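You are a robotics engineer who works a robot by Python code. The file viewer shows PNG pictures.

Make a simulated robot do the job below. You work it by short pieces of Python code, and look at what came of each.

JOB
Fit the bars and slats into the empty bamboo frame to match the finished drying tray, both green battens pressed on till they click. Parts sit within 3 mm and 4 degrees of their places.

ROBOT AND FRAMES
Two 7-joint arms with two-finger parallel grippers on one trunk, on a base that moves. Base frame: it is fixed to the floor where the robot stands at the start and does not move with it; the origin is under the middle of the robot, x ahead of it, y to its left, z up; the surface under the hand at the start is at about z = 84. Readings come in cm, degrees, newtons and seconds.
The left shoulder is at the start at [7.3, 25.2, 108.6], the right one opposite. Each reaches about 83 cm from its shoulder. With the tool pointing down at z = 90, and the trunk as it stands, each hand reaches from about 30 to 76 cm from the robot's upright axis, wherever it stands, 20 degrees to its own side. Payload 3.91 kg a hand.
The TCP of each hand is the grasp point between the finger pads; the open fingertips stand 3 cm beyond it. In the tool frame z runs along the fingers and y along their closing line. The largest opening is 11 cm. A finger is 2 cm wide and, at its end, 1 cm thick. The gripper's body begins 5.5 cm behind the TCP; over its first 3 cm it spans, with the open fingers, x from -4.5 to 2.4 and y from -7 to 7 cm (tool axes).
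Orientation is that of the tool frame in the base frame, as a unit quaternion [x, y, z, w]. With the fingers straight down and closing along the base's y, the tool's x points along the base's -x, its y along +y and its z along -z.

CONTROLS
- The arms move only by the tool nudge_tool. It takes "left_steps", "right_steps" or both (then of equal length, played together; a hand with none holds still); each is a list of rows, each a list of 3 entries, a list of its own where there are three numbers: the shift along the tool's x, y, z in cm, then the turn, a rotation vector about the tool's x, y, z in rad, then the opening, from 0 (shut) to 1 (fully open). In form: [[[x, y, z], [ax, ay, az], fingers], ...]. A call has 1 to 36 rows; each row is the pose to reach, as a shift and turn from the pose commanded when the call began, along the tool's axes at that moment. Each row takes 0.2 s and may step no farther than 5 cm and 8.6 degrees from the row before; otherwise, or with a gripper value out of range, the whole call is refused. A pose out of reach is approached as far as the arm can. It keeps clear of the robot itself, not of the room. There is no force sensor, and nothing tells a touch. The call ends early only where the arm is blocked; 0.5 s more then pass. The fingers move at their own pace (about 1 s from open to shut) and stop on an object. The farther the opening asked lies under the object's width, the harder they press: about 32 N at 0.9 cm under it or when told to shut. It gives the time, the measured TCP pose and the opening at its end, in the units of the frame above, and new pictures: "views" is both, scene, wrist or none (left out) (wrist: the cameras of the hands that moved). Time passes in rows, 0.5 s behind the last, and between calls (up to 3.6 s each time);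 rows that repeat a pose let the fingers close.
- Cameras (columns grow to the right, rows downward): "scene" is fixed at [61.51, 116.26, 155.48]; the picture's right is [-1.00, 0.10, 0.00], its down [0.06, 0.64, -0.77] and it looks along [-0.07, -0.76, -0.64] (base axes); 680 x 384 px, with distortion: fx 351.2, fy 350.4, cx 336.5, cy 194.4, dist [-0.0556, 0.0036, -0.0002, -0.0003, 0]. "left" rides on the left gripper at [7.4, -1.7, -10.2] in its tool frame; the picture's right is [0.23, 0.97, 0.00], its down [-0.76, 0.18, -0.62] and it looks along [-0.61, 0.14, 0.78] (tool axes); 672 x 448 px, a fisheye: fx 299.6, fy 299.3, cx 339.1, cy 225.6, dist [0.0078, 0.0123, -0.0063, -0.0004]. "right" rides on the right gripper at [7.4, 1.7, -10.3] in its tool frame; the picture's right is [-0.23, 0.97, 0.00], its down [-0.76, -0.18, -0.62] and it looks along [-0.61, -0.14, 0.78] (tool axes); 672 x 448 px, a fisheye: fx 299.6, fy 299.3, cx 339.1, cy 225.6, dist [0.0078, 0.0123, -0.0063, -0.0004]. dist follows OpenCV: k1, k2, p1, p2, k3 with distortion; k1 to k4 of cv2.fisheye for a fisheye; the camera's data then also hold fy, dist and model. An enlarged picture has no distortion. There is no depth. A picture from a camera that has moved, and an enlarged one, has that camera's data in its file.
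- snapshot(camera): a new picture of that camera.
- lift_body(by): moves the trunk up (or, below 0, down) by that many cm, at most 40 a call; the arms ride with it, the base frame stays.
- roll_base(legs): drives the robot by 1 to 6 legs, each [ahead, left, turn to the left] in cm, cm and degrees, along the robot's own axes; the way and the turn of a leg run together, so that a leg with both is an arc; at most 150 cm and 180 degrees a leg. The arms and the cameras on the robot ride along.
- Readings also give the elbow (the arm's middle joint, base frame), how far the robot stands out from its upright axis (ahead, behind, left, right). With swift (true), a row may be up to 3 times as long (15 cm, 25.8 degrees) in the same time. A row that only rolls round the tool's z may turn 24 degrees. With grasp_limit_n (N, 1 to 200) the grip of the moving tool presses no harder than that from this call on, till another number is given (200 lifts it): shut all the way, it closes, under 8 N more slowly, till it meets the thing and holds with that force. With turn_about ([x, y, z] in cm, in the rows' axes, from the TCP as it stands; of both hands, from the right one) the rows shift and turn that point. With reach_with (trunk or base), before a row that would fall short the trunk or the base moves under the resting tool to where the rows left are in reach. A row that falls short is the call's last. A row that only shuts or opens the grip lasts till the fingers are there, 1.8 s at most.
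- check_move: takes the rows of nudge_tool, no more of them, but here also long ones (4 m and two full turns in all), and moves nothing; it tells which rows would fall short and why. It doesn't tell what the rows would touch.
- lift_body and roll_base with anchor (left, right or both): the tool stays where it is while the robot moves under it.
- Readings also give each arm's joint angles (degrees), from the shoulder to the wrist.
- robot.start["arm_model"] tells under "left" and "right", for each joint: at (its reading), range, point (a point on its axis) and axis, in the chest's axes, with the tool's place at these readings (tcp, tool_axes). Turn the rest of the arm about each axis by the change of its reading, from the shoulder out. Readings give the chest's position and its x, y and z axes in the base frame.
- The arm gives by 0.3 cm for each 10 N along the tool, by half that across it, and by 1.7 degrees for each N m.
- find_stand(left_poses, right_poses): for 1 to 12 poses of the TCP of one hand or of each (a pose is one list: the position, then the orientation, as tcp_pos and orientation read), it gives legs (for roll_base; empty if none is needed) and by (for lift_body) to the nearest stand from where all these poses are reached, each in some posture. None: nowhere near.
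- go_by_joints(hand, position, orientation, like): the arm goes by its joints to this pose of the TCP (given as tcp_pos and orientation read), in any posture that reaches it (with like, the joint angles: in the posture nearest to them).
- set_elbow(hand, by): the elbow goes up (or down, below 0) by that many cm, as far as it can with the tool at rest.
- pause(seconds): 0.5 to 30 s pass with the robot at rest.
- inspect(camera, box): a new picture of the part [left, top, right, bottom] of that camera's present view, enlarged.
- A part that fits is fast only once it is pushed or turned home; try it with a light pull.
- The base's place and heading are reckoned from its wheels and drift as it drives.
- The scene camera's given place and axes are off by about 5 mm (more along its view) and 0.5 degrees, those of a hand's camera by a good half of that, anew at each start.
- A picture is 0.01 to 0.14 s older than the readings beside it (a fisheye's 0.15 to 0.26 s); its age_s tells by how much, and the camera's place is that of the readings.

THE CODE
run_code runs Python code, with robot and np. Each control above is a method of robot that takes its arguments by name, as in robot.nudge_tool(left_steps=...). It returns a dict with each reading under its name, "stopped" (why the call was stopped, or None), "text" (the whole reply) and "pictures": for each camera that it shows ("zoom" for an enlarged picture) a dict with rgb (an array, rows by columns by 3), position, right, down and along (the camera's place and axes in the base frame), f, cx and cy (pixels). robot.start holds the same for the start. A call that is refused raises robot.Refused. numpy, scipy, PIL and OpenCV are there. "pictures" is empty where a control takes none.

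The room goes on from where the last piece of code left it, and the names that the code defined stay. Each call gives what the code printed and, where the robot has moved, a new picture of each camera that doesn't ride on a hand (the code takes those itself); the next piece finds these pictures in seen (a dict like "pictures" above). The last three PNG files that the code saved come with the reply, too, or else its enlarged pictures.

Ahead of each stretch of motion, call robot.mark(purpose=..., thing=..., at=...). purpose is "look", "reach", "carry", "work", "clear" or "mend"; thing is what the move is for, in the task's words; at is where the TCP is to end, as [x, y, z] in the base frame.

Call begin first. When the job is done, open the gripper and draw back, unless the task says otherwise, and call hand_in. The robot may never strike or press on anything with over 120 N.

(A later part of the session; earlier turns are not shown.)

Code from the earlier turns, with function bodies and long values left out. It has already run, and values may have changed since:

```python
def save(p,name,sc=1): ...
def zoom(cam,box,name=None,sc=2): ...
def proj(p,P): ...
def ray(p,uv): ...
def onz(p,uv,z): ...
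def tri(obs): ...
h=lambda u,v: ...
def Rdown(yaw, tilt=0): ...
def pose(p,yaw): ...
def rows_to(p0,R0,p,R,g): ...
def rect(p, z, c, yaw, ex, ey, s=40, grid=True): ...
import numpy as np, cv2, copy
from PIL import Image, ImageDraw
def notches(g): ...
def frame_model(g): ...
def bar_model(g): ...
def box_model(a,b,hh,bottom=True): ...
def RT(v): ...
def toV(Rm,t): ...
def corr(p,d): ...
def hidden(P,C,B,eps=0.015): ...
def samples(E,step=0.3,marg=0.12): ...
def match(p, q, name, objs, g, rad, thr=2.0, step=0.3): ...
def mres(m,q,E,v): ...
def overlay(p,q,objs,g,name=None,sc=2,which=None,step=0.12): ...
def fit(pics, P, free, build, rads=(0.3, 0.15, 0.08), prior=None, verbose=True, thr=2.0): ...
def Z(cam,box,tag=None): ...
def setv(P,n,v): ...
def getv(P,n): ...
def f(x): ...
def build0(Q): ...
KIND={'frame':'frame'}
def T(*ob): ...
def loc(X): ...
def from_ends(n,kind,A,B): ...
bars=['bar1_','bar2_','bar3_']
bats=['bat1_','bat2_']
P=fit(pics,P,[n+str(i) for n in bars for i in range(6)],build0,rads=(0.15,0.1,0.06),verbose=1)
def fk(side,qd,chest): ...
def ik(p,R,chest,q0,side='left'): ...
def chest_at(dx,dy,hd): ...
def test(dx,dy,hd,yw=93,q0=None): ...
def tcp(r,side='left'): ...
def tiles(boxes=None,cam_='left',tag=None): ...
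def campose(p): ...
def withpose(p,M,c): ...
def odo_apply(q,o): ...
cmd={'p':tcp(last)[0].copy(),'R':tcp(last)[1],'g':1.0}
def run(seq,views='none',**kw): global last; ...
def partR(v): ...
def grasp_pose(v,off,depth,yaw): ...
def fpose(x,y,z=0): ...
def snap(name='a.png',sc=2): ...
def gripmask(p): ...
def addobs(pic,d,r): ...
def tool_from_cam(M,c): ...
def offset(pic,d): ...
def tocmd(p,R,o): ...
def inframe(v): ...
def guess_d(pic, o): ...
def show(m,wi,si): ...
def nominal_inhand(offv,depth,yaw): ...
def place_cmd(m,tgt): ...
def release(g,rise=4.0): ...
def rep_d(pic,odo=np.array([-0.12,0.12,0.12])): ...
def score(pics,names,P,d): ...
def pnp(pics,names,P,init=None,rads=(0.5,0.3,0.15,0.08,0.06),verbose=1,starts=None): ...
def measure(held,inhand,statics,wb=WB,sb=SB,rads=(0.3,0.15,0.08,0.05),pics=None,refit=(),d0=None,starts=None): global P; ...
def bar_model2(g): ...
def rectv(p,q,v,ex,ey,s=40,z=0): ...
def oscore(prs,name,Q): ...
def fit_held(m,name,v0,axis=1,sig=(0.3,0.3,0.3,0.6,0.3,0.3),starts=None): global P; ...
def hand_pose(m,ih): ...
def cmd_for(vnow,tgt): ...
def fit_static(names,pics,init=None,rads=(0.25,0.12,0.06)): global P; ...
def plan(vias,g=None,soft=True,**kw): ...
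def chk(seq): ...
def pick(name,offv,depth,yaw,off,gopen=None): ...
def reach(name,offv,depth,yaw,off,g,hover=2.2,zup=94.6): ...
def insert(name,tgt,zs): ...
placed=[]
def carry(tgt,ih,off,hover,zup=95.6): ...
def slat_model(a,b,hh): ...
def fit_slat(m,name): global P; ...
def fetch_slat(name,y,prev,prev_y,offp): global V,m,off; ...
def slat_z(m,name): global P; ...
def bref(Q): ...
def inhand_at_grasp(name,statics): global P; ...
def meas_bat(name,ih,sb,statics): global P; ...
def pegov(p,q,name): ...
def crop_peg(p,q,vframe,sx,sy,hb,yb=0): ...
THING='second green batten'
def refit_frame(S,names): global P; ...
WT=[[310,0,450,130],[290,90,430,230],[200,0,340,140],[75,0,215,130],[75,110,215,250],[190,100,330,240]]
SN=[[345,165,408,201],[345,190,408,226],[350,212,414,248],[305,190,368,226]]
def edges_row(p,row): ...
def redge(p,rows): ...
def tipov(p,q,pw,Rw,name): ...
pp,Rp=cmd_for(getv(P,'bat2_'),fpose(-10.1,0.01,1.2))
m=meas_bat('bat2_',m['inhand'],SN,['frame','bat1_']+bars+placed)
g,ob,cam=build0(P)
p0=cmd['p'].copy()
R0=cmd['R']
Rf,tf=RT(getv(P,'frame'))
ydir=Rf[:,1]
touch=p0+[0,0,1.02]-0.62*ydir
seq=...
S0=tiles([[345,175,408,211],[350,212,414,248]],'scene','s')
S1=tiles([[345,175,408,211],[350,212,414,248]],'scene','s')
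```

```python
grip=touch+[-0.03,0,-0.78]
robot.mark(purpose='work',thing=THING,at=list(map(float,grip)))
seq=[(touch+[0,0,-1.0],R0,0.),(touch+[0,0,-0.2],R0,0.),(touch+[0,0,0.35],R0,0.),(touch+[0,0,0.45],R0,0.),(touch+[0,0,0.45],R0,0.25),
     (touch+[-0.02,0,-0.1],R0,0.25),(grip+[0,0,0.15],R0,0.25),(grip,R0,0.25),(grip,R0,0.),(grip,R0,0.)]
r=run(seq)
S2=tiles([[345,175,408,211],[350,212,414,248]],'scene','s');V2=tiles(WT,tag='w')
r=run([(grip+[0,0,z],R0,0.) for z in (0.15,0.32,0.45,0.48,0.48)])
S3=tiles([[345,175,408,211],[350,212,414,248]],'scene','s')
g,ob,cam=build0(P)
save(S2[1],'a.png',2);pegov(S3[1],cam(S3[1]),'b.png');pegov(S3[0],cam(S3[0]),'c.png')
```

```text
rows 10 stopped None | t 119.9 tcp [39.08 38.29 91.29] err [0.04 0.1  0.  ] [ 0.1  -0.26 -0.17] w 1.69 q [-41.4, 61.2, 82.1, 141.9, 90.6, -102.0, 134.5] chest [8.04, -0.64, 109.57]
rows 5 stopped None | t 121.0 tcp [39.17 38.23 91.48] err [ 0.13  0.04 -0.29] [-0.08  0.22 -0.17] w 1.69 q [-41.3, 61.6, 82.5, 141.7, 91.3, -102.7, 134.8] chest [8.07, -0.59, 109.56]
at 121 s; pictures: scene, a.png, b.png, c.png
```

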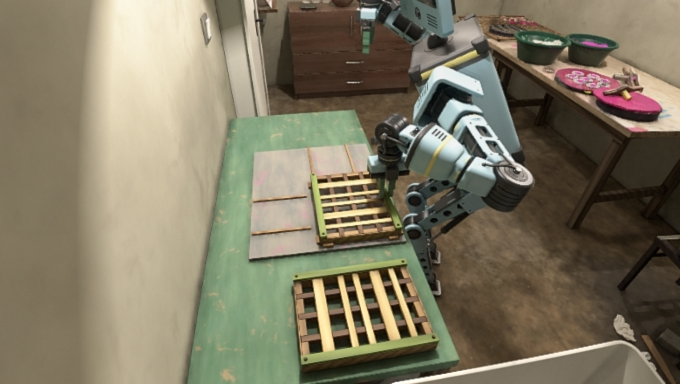

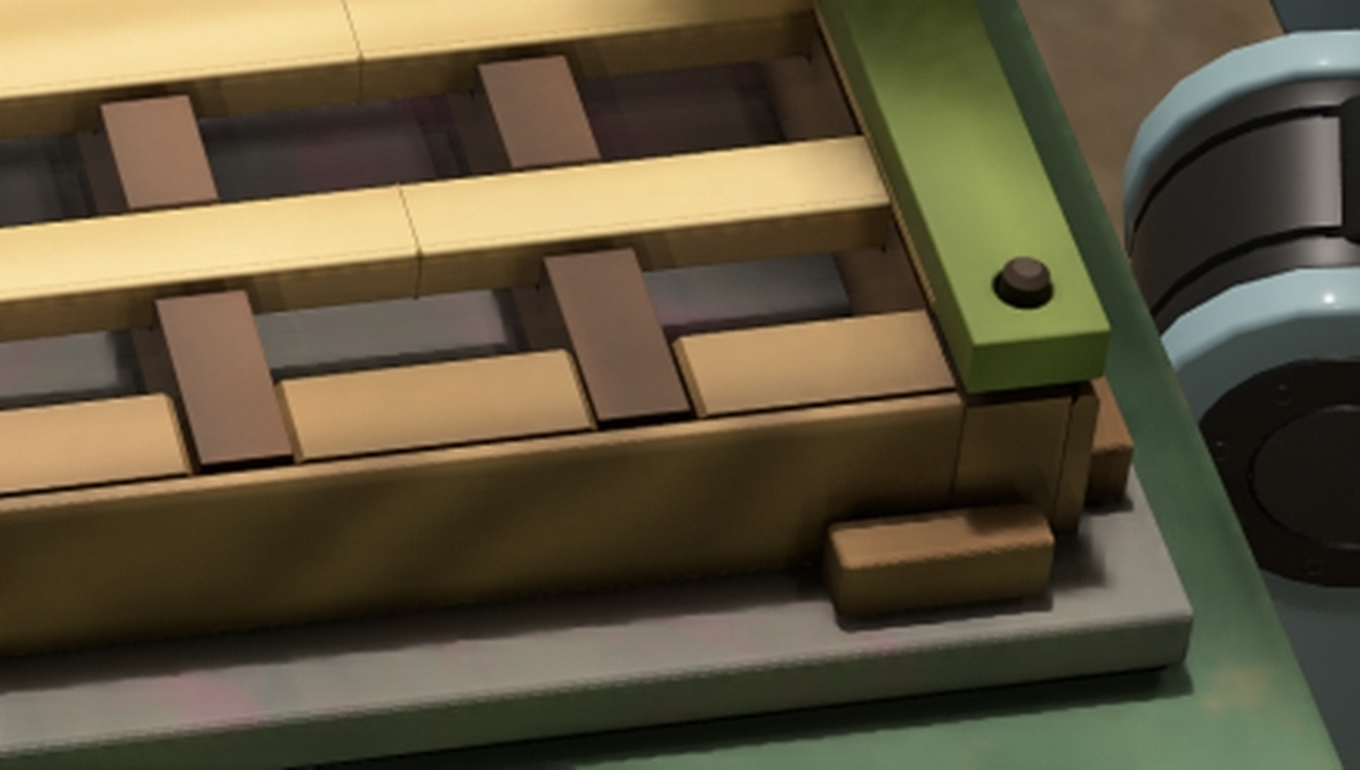

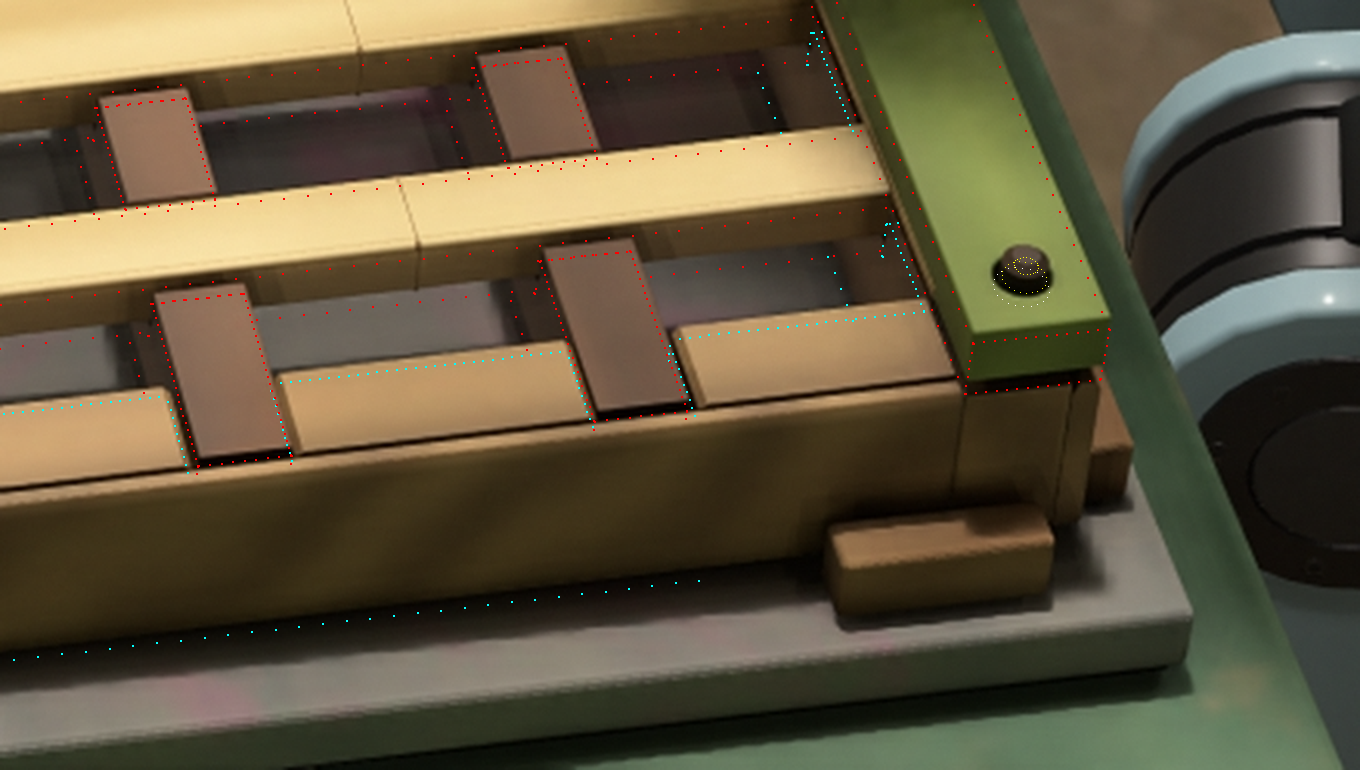

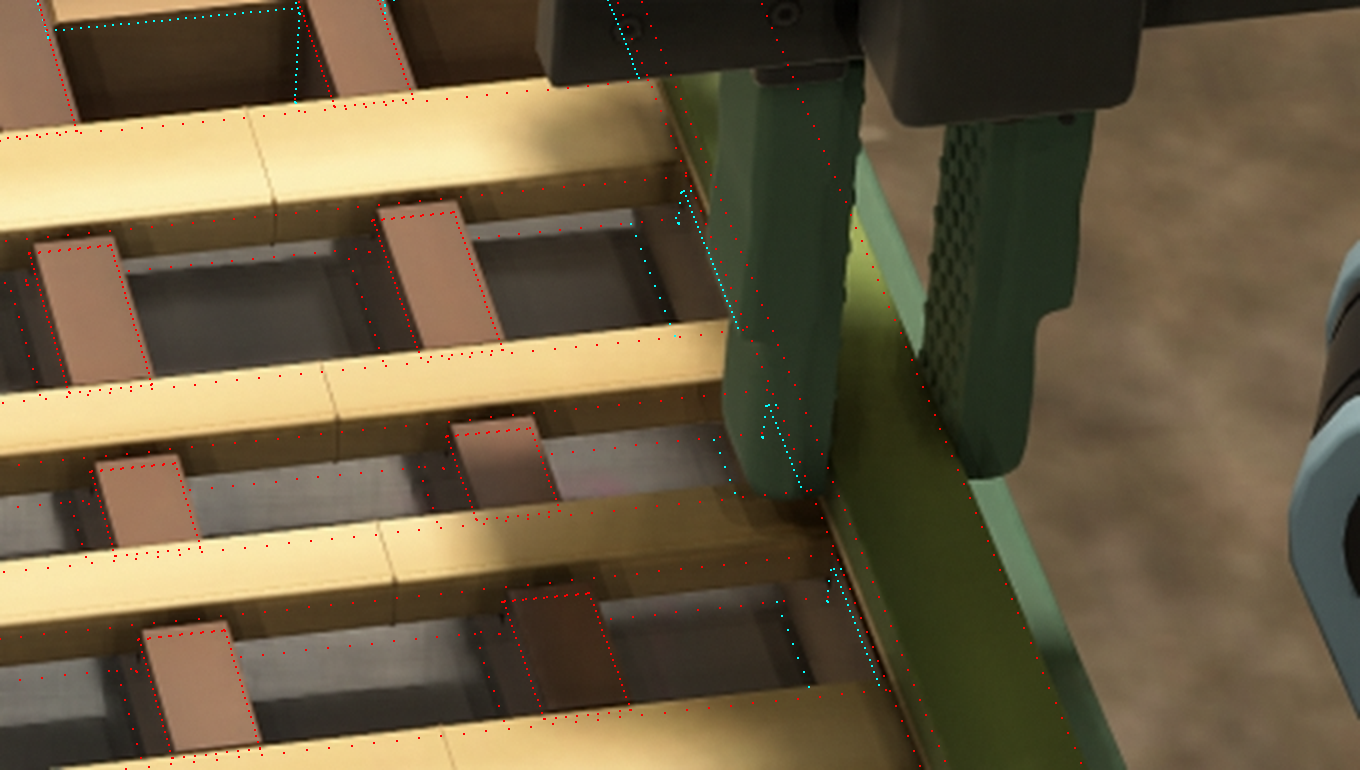

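```python
end=grip+[0,0,16]
print(chk(plan([(grip+[0,0,3],R0),(end,R0)],g=0.8,vmax=3.5)))
r=run([(grip+[0,0,z],R0,0.) for z in (0.25,0.06,-0.03)])
robot.mark(purpose='clear',thing=THING,at=list(map(float,end)))
pz=cmd['p'].copy()
seq=[(pz,R0,0.26)]+[(pz+[0,0,z],R0,g_) for z,g_ in ((0.7,0.26),(2.2,0.3),(4.8,0.5),(8.0,0.75),(11.2,1.0),(13.9,1.0),(15.5,1.0),(16.0,1.0))]
assert chk(seq)
r=run(seq)
```

```text
True
rows 3 stopped None | t 121.9 tcp [39.05 38.18 91.15] err [ 0.01 -0.01 -0.11] [ 0.1  -0.42 -0.17] w 1.69 q [-41.3, 61.1, 82.1, 142.1, 90.5, -102.1, 134.7] chest [8.04, -0.6, 109.57]
rows 9 stopped None | t 124.9 tcp [ 38.97  38.25 107.14] err [-0.07  0.06 -0.12] [-0.06 -0.26 -0.17] w 10.98 q [-64.7, 70.4, 132.3, 131.7, 117.9, -116.0, 140.1] chest [8.1, -0.69, 109.77]
at 125 s; pictures: scene
```

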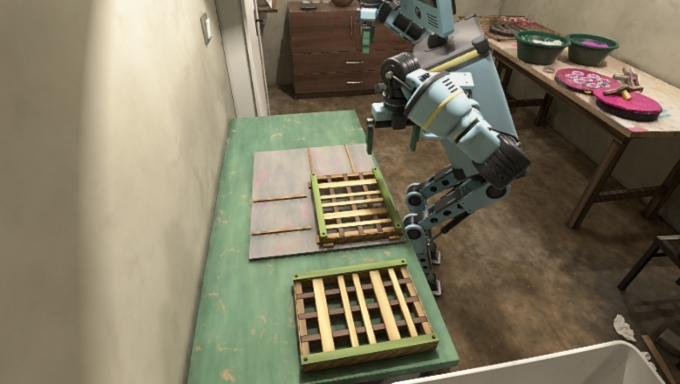

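```python
A=Z('scene',[295,160,420,255]);B=Z('scene',[280,250,450,380])
save(A,'a.png',2);save(B,'b.png',2)
SF=tiles([[303,165,366,201],[340,163,403,199],[305,190,368,226],[345,190,408,226],[308,214,371,250],[350,212,414,248]],'scene','s')
s=snap('c.png')
```

```text
at 125 s; pictures: a.png, b.png, c.png
```

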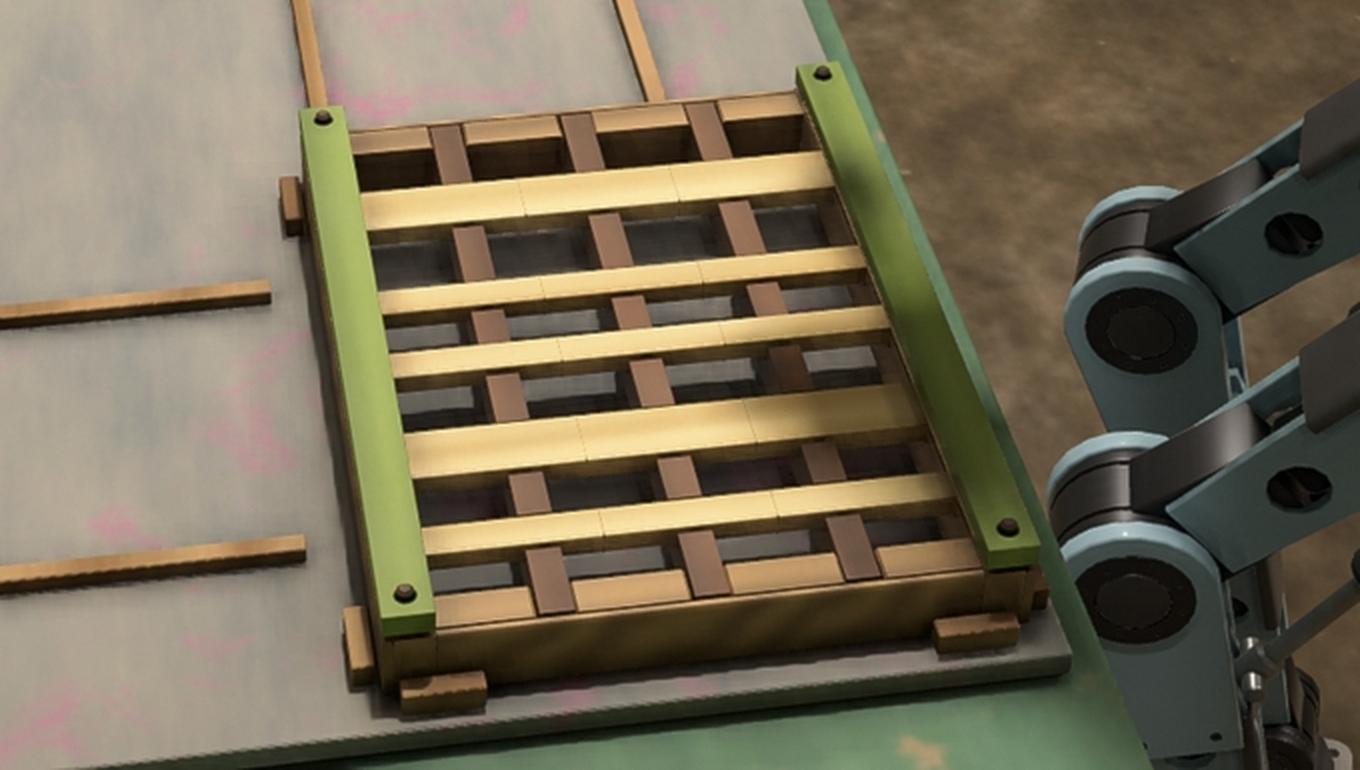

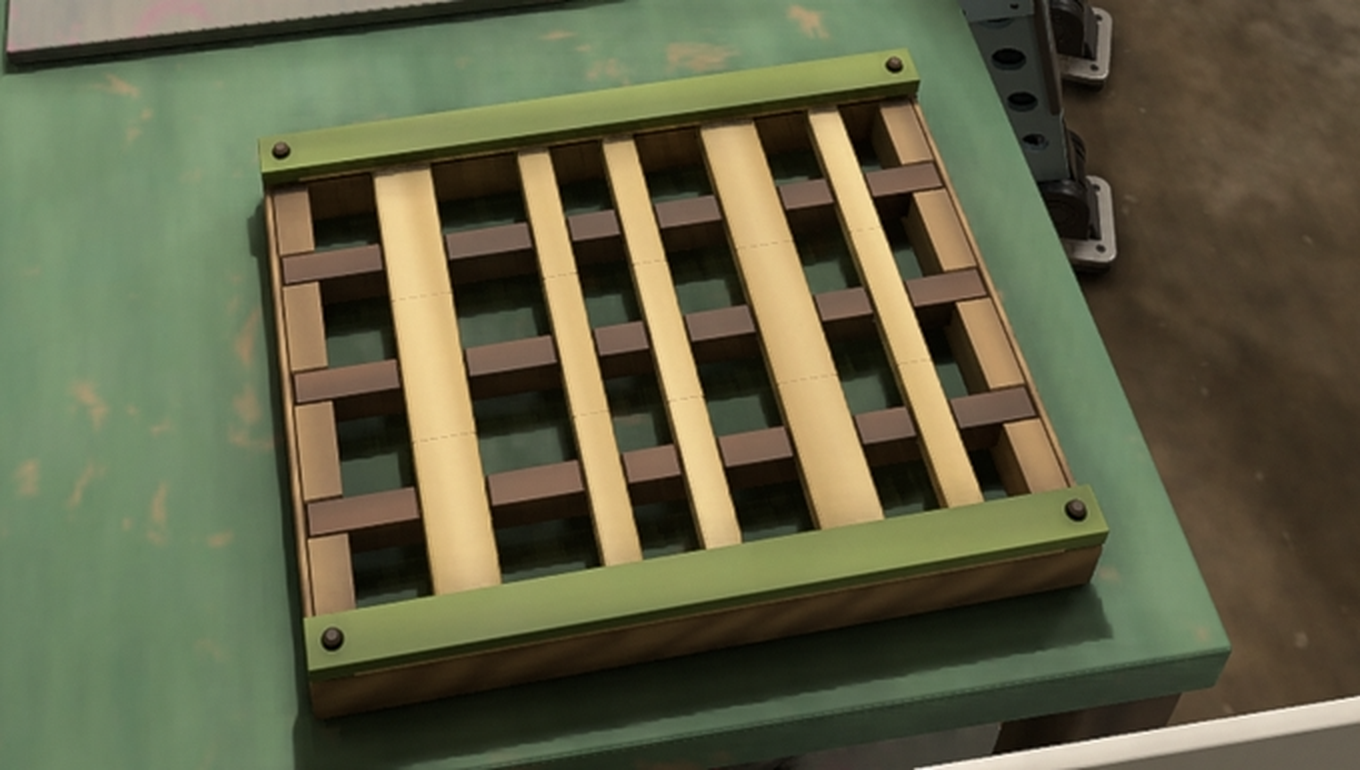

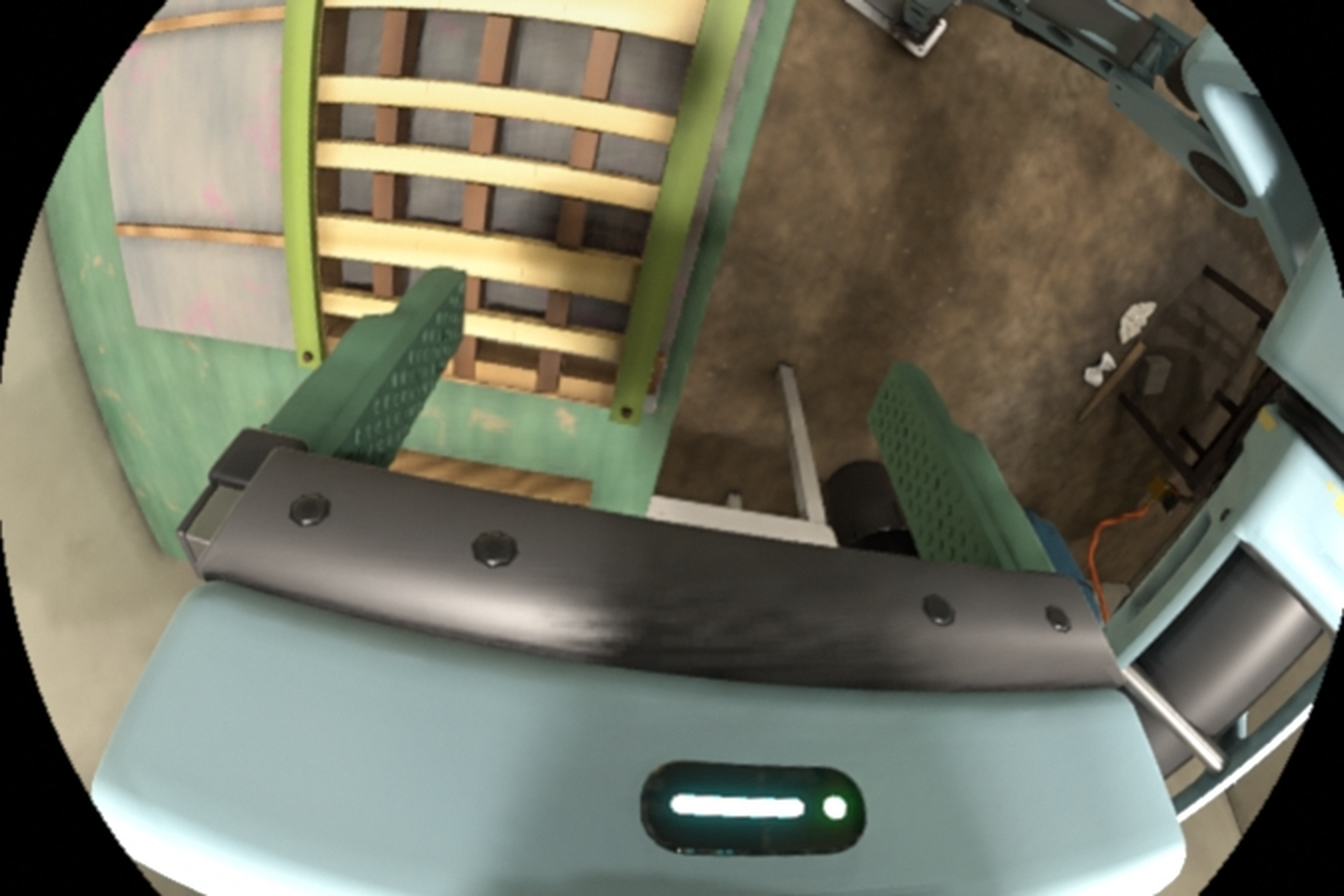

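```python
allp=bars+placed+bats
print('frame before',getv(P,'frame').round(3))
refit_frame(SF,allp);print('frame',getv(P,'frame').round(3))
for n in allp: fit_static([n],SF,rads=(0.15,0.1,0.06))
g,ob,cam=build0(P)
vf=getv(P,'frame')
cr=[crop_peg(SF[i],cam(SF[i]),vf,sx,sy,1.17) for i,sx,sy in ((0,1,-1),(1,-1,-1),(4,1,1),(5,-1,1))]
Image.fromarray(np.vstack([np.hstack(cr[:2]),np.hstack(cr[2:])])).save('a.png')
print(list(KIND.items()))
```

```text
frame before [49.139 38.958 87.836  0.     0.     3.095]
frame0=49.037(0.005) frame1=38.881(0.006) frame5=2.892(0.028)
frame [49.037 38.881 87.836  0.     0.     2.892]
bar1_ [-5.1  -0.04  0.   -0.01 -0.02  0.16]
bar2_ [-0.01 -0.07 -0.04 -0.07 -0.02  0.12]
bar3_ [ 5.24 -0.05 -0.01 -0.24 -0.01  0.36]
sl4_ [-0.05 -8.32  0.14  0.45 -0.04  0.01]
sl3_ [ 0.01 -2.83  0.14  0.66  0.    0.03]
sl2_ [-0.    0.78  0.19  0.49  0.02  0.03]
sl1_ [-0.    5.48  0.12  0.71  0.03  0.05]
sl0_ [0.03 9.66 0.07 0.84 0.05 0.05]
bat1_ [ 1.013e+01  0.000e+00  1.130e+00  1.000e-02 -2.000e-02  1.000e-01]
bat2_ [-9.99  0.06  1.21  0.17 -0.38 -0.01]
[('frame', 'frame'), ('sl0_', 'N'), ('sl1_', 'W'), ('sl2_', 'N'), ('sl3_', 'N'), ('sl4_', 'W'), ('bar1_', 'bar'), ('bar2_', 'bar'), ('bar3_', 'bar'), ('bat1_', 'bat'), ('bat2_', 'bat')]
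at 125 s; pictures: a.png
```

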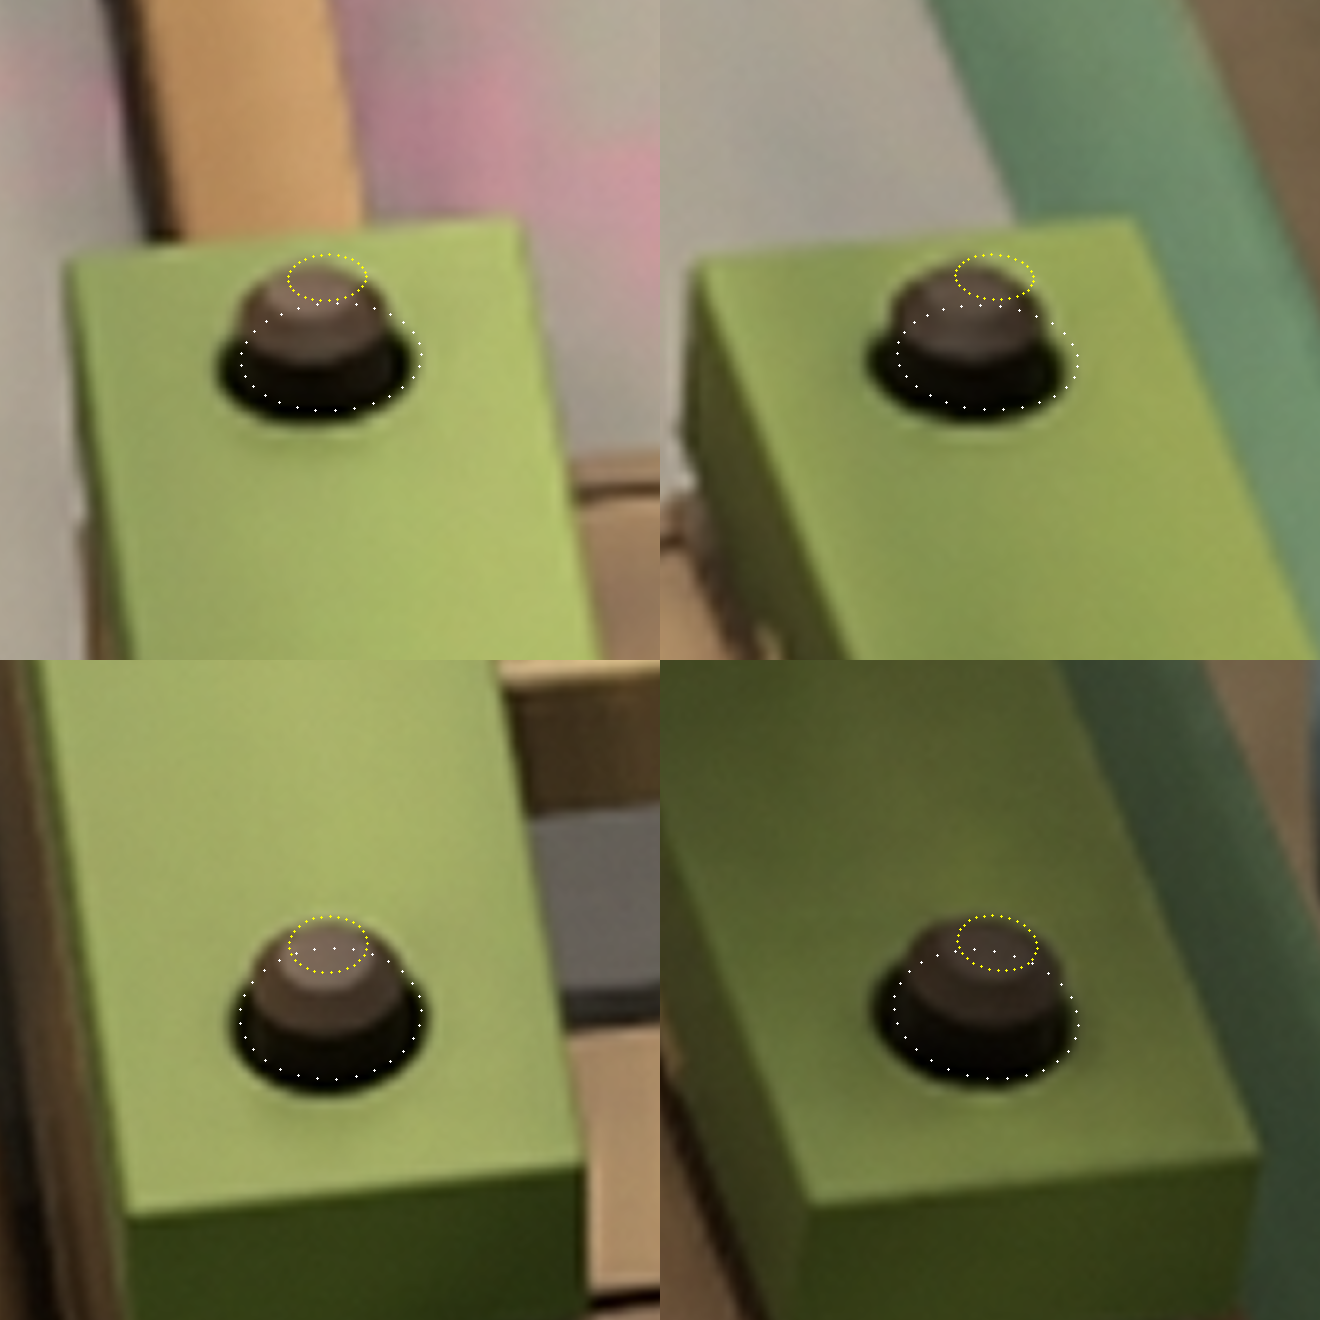

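Request:
hand_in()

```text
Handed in.
```

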